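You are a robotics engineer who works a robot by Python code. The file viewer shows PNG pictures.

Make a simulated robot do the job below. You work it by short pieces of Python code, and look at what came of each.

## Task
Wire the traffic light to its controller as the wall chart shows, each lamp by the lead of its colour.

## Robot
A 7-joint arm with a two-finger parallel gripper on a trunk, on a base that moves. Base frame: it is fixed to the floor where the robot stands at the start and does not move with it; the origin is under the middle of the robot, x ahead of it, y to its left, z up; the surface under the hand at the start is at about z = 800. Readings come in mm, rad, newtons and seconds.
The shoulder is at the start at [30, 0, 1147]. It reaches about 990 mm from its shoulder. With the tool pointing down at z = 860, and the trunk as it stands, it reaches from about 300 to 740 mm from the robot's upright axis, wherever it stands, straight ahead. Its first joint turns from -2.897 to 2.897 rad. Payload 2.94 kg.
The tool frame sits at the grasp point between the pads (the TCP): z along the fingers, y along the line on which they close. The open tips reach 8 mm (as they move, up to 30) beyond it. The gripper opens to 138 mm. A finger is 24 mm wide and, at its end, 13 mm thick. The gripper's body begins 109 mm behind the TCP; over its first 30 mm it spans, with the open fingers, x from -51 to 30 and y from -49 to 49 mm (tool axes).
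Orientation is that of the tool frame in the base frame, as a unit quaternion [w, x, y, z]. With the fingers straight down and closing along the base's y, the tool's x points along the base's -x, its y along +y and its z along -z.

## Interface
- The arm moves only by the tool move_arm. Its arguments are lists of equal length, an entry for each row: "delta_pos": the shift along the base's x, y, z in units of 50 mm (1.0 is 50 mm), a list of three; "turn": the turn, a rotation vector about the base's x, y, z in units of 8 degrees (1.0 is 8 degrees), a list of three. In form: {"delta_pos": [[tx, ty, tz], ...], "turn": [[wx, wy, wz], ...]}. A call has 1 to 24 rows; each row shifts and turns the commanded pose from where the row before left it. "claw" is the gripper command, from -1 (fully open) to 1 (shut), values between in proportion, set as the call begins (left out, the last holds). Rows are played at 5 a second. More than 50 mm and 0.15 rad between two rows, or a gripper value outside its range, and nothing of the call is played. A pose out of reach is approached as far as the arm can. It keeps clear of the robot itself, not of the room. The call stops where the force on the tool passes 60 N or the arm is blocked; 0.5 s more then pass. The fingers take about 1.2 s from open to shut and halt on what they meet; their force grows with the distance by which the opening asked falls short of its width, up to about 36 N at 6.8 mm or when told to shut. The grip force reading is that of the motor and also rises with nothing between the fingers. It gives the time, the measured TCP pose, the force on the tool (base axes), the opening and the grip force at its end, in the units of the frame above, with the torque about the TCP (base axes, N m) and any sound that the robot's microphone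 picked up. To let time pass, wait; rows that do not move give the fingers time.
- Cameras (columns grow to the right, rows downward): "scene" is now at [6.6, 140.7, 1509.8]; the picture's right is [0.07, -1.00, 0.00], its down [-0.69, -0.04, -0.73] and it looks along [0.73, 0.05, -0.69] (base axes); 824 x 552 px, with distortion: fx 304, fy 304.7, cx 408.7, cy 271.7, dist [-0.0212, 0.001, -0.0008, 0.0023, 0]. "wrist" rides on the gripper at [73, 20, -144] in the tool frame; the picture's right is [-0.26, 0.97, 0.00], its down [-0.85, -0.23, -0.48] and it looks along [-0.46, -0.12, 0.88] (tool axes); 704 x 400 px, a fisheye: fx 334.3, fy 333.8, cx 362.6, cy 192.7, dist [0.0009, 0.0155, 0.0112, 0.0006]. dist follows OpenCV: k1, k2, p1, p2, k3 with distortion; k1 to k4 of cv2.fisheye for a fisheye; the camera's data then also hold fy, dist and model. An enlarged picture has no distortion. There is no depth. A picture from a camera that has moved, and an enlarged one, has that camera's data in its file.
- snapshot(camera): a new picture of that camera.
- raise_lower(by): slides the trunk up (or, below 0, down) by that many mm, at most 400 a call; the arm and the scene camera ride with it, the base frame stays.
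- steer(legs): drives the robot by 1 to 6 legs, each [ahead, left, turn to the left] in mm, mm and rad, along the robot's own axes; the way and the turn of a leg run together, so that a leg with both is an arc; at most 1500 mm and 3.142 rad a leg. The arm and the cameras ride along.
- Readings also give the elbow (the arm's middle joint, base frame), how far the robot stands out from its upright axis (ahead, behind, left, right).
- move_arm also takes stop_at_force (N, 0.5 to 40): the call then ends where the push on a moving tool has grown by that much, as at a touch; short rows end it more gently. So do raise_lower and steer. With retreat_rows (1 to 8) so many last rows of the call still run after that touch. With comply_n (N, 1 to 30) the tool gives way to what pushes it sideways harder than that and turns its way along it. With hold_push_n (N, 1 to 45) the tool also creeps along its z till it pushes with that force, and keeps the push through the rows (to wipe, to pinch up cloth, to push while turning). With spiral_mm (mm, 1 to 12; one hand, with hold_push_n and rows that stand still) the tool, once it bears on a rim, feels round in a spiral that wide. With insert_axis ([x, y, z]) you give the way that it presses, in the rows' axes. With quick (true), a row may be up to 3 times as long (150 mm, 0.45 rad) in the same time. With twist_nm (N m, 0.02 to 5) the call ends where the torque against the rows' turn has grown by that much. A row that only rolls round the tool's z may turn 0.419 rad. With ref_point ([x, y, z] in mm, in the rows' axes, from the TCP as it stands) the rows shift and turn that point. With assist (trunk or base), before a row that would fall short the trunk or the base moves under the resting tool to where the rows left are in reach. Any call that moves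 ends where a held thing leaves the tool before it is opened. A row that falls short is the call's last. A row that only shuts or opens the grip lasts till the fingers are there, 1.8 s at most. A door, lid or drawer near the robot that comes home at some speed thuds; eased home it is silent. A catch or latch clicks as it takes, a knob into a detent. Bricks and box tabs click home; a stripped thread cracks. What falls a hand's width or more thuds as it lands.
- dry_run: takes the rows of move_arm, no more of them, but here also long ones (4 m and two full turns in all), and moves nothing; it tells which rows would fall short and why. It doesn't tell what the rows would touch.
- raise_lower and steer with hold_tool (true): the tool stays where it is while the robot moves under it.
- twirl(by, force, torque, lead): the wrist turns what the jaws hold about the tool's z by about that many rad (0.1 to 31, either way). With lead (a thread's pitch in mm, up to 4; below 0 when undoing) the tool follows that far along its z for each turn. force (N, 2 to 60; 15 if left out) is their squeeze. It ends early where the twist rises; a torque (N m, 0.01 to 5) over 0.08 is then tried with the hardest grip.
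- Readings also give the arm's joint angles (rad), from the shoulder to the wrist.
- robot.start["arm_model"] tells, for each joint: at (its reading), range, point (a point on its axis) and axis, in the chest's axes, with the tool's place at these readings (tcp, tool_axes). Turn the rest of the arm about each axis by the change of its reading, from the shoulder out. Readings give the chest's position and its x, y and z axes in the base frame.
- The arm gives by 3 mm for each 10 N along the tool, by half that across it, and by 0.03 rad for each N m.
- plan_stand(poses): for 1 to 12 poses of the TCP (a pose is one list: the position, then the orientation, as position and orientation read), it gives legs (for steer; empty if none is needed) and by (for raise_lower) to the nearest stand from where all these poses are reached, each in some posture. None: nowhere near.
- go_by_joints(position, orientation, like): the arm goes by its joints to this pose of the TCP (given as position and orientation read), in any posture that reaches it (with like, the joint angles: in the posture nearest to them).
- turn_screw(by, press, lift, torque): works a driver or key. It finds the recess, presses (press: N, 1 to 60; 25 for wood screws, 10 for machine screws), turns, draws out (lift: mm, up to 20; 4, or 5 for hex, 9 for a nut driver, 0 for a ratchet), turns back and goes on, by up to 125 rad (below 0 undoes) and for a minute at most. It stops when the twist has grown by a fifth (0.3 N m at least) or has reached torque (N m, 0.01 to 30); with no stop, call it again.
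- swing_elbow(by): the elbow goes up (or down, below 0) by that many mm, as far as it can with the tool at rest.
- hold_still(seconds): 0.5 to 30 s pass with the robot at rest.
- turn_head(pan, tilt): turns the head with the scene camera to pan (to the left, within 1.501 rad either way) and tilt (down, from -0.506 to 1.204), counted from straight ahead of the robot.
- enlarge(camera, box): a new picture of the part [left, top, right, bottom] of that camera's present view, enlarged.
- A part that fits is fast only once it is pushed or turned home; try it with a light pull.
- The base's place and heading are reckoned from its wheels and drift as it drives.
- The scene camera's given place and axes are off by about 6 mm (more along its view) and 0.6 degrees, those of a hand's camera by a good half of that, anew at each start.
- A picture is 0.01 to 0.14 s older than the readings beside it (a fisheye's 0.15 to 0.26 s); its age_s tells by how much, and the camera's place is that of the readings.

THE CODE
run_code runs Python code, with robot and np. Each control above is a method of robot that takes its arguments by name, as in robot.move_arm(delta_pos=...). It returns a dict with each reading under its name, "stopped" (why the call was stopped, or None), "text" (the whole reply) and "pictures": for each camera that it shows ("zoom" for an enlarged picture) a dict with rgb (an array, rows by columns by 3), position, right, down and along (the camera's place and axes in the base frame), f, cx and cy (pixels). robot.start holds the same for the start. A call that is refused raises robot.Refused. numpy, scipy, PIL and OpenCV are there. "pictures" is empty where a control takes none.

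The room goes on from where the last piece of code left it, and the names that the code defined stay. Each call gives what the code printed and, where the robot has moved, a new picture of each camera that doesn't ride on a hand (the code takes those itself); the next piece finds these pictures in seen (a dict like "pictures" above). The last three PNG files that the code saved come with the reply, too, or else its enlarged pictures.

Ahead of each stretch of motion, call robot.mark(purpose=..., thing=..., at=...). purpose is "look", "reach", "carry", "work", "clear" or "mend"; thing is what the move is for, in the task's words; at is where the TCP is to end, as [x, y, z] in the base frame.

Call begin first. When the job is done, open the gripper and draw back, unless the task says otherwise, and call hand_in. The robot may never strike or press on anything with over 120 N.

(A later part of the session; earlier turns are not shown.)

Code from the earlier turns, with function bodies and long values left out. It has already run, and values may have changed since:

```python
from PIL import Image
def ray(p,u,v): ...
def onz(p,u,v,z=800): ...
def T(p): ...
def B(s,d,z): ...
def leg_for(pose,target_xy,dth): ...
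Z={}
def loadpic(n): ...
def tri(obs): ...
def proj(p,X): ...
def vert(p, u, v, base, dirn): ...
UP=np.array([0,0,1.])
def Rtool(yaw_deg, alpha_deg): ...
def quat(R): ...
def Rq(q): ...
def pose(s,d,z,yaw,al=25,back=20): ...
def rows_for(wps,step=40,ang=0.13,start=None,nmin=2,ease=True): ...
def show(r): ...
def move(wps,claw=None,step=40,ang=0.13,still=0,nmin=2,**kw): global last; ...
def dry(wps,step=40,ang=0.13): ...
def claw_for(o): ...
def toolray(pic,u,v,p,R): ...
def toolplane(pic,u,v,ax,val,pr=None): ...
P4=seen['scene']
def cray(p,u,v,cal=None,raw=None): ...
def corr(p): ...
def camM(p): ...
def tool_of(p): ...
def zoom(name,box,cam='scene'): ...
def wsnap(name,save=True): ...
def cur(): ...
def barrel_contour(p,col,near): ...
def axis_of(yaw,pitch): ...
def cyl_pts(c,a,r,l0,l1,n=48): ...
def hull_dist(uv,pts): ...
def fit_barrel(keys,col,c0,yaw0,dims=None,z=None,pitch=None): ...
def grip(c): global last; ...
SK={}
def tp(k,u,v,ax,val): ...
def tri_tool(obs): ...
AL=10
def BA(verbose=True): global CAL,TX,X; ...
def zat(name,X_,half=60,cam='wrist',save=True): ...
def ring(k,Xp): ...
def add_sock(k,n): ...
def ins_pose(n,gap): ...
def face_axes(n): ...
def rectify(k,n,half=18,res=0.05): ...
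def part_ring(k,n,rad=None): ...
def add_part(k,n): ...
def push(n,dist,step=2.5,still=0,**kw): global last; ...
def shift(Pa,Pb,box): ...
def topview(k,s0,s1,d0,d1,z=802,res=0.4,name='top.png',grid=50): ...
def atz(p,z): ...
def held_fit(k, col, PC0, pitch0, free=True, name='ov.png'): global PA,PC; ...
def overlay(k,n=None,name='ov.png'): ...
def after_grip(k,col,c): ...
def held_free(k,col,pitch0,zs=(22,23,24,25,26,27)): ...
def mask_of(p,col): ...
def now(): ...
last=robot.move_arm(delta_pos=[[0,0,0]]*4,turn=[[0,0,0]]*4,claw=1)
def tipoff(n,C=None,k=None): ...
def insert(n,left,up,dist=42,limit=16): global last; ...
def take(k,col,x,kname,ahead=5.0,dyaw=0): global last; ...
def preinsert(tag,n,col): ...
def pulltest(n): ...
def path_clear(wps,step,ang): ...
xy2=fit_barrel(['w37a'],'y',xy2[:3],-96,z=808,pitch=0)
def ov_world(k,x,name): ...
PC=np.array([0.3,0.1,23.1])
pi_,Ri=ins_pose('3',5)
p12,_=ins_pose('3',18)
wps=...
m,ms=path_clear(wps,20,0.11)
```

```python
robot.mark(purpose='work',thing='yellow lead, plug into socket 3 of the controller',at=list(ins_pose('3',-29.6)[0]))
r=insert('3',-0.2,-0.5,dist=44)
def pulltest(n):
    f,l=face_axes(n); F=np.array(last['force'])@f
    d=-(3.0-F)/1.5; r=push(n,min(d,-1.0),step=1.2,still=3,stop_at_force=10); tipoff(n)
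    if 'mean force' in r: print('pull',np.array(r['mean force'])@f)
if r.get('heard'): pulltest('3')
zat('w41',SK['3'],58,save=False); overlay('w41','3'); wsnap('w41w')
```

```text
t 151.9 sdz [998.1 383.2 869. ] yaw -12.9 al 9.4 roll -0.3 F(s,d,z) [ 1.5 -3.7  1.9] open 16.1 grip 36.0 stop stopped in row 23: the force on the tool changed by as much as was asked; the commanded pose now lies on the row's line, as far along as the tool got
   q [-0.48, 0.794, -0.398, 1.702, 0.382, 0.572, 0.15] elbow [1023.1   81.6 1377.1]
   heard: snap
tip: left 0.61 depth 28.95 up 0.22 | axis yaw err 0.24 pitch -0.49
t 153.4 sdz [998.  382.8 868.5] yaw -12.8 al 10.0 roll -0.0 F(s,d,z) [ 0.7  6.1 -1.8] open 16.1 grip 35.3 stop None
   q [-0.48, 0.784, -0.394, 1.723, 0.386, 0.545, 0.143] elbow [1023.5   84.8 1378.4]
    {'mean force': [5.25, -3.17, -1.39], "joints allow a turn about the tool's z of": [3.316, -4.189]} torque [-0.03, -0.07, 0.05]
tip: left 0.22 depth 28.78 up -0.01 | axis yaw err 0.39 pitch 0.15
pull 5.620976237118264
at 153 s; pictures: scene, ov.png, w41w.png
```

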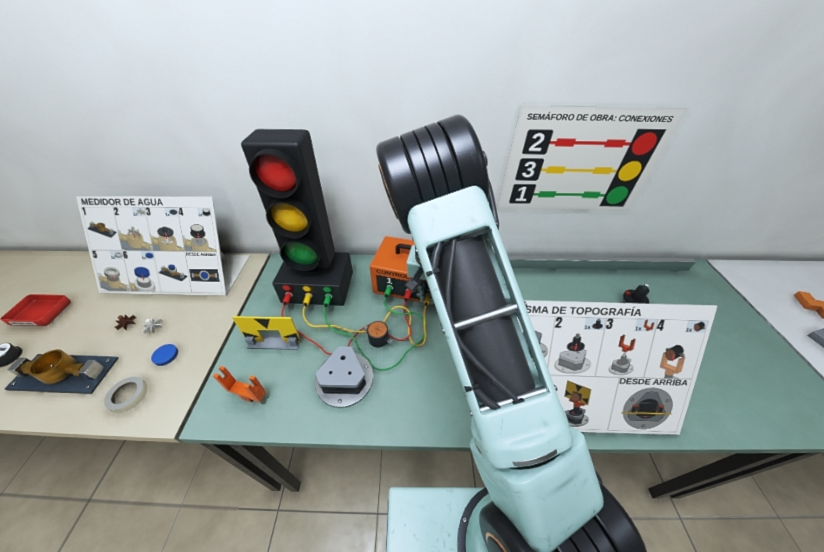

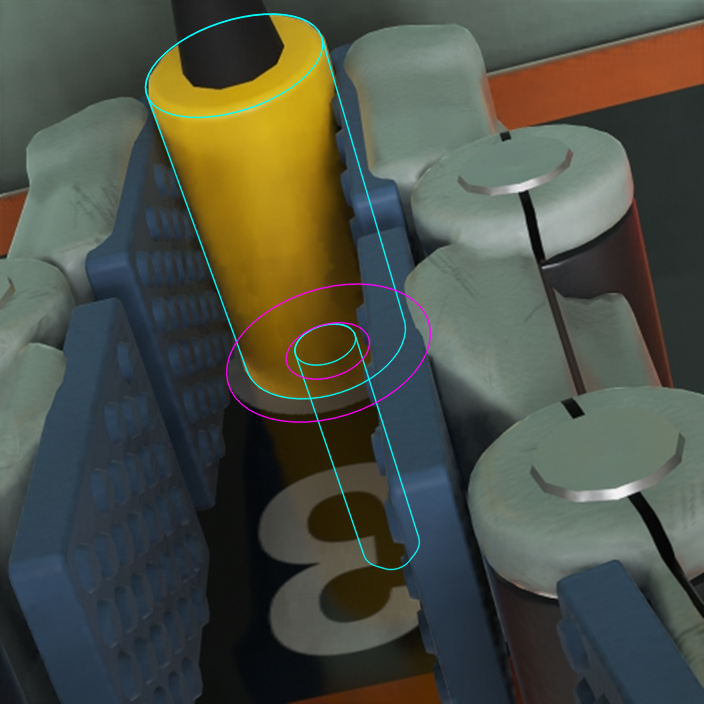

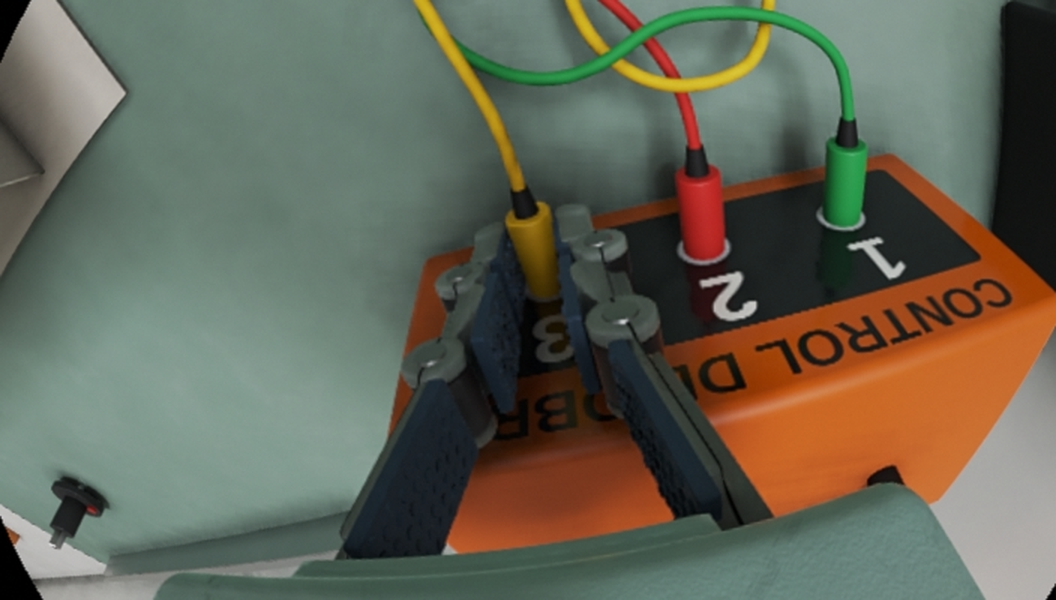

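```python
robot.mark(purpose='clear',thing='yellow plug in the controller',at=list(B(880,320,1130)))
grip(claw_for(26))
r=move([(B(1002,366,905),Rtool(-13,AL)),(B(995,345,970),Rtool(-11,AL))],step=25,still=2)
wsnap('w42',save=False); zoom('w42a',[330,0,600,200],'wrist'); Image.fromarray(Z['w42a']['rgb']).save('w42a.png')
r=move([(B(960,330,1070),Rtool(-5,AL)),(B(880,320,1130),Rtool(0,AL))],claw=-1,step=30,still=2)
zoom('s43',[255,240,465,380]); Image.fromarray(Z['s43']['rgb']).save('s43.png')
zoom('s43b',[200,220,500,420]); Image.fromarray(Z['s43b']['rgb']).save('s43b.png')
```

```text
t 154.4 sdz [998.  383.1 869.2] yaw -12.8 al 10.0 roll -0.0 F(s,d,z) [ 0.6  0.  -0.1] open 25.7 grip 0.1 stop None
   q [-0.478, 0.785, -0.393, 1.721, 0.386, 0.546, 0.143] elbow [1023.1   85.  1378.4]
t 156.2 sdz [995.2 342.4 968.6] yaw -11.6 al 9.7 roll -0.3 F(s,d,z) [ 0.2 -0.5  0.8] open 25.7 grip 0.0 stop None
   q [-0.592, 0.522, -0.494, 1.843, 0.269, 0.688, 0.202] elbow [1007.6   12.9 1442.1]
t 158.5 sdz [ 879.6  320.  1132.3] yaw 0.3 al 10.3 roll -0.3 F(s,d,z) [-0.1  0.1  0.3] open 138.1 grip 0.1 stop None
   q [-0.415, 0.211, -0.557, 1.758, 0.147, 1.028, -0.171] elbow [ 929.8  -63.9 1492.2]
at 158 s; pictures: scene, w42a.png, s43.png, s43b.png
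```

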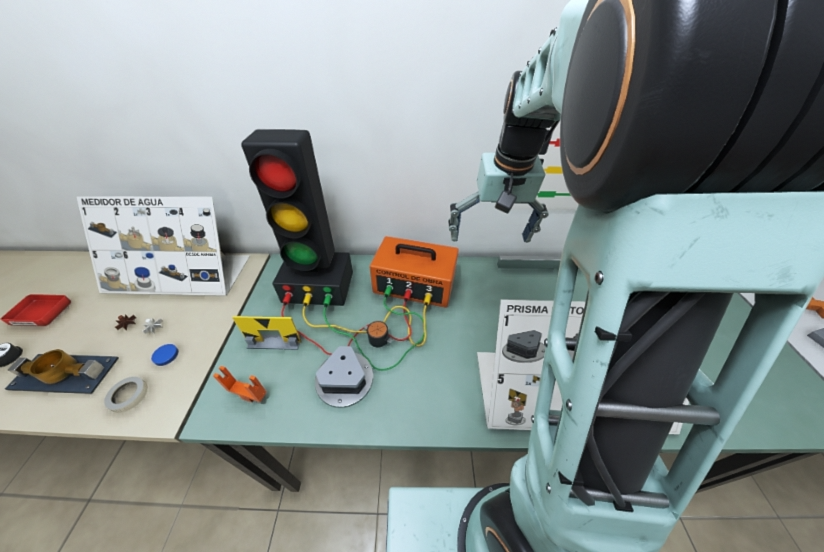

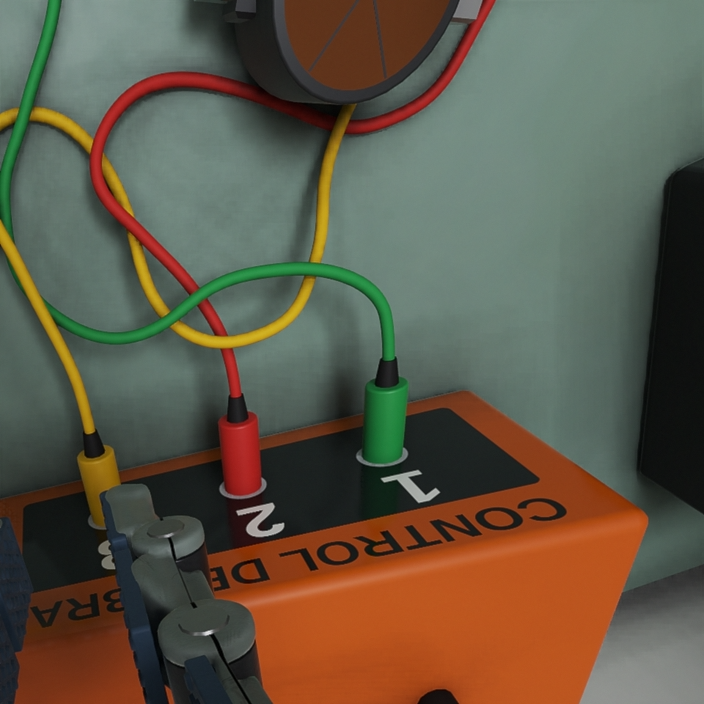

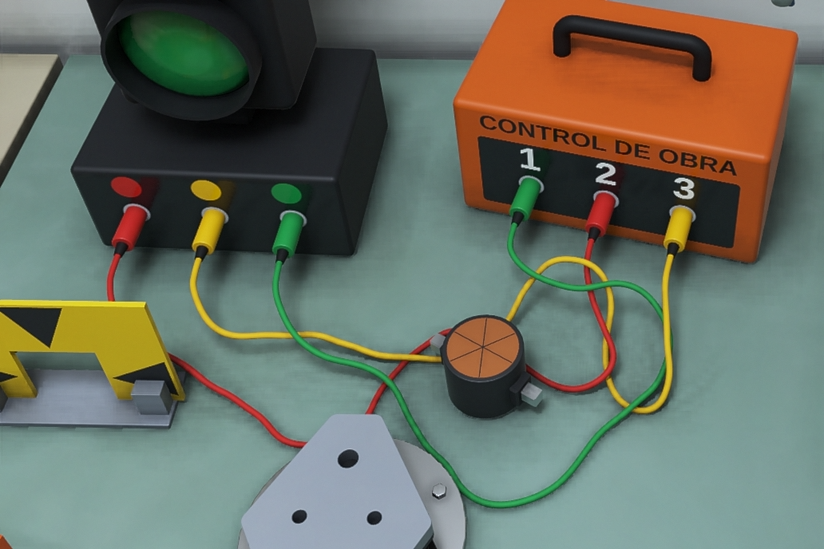

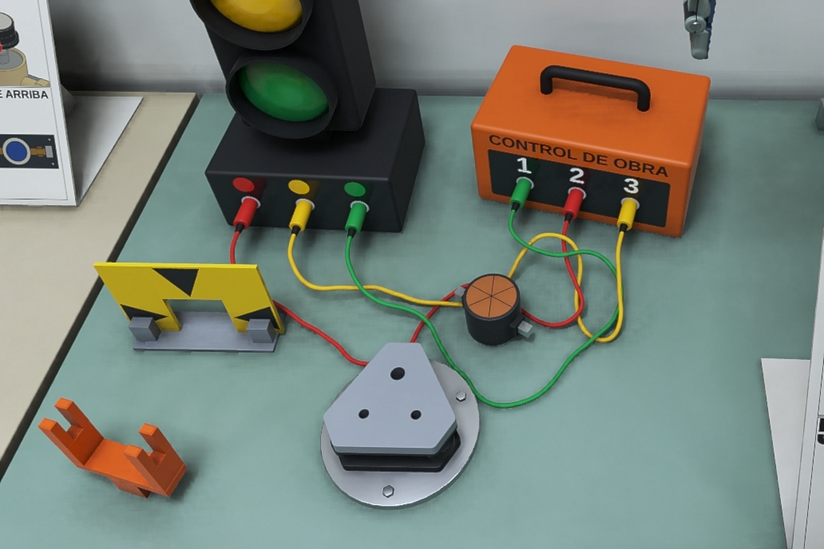

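```python
Pn=robot.snapshot(camera='scene')['pictures']['scene']
for n,b in dict(light=(238,122,335,270),controller=(372,232,462,280),target=(230,314,298,352),fork=(210,362,270,408),tribrach=(318,356,364,408),prism=(366,322,388,348),sign=(474,296,540,400),othersign=(75,192,230,297)).items(): print(n,shift(P4,Pn,b))
zoom('s44',[265,250,405,344]); zoom('s45',[345,245,485,339])
```

```text
light [-0.24, -0.49]
controller [0.17, -0.05]
target [-0.27, -0.15]
fork [-0.37, -0.1]
tribrach [-0.14, -0.1]
prism [-0.11, -0.07]
sign [0.15, -0.24]
othersign [-0.34, -0.24]
at 158 s; pictures: 474_zoom.png, 476_zoom.png
```

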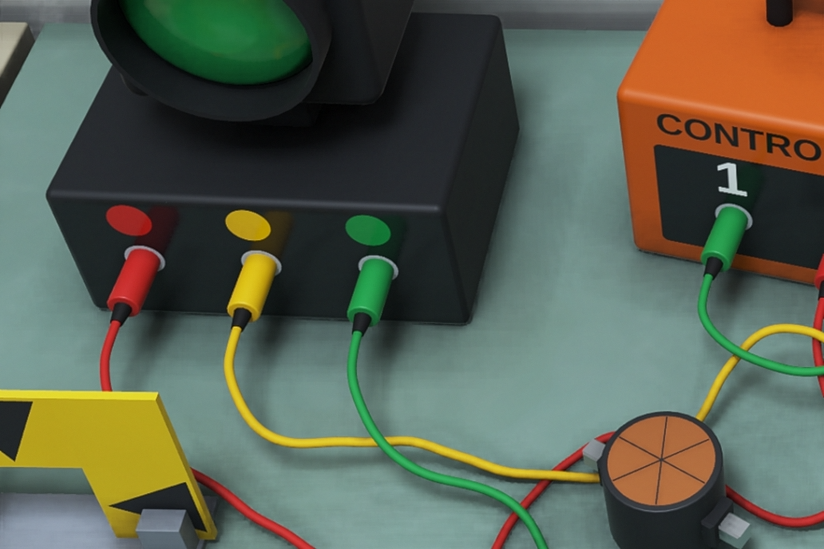

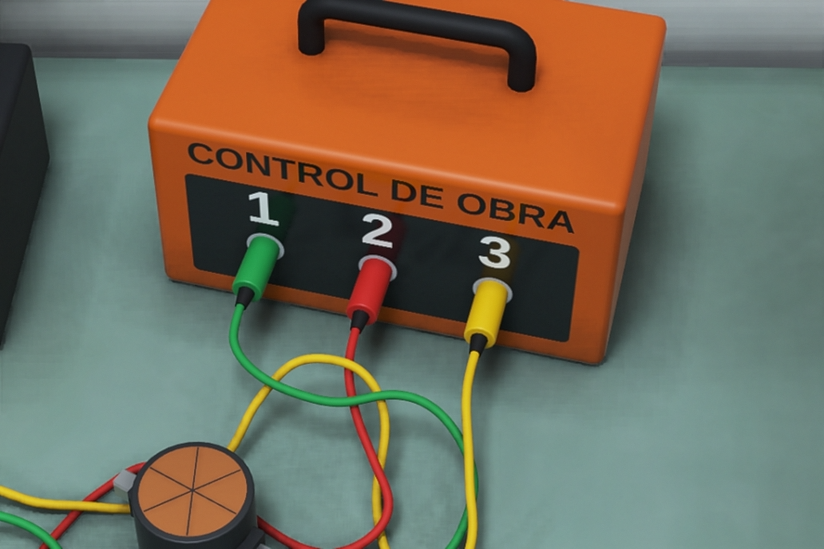

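Request:
hand_in()

```text
Handed in.
```

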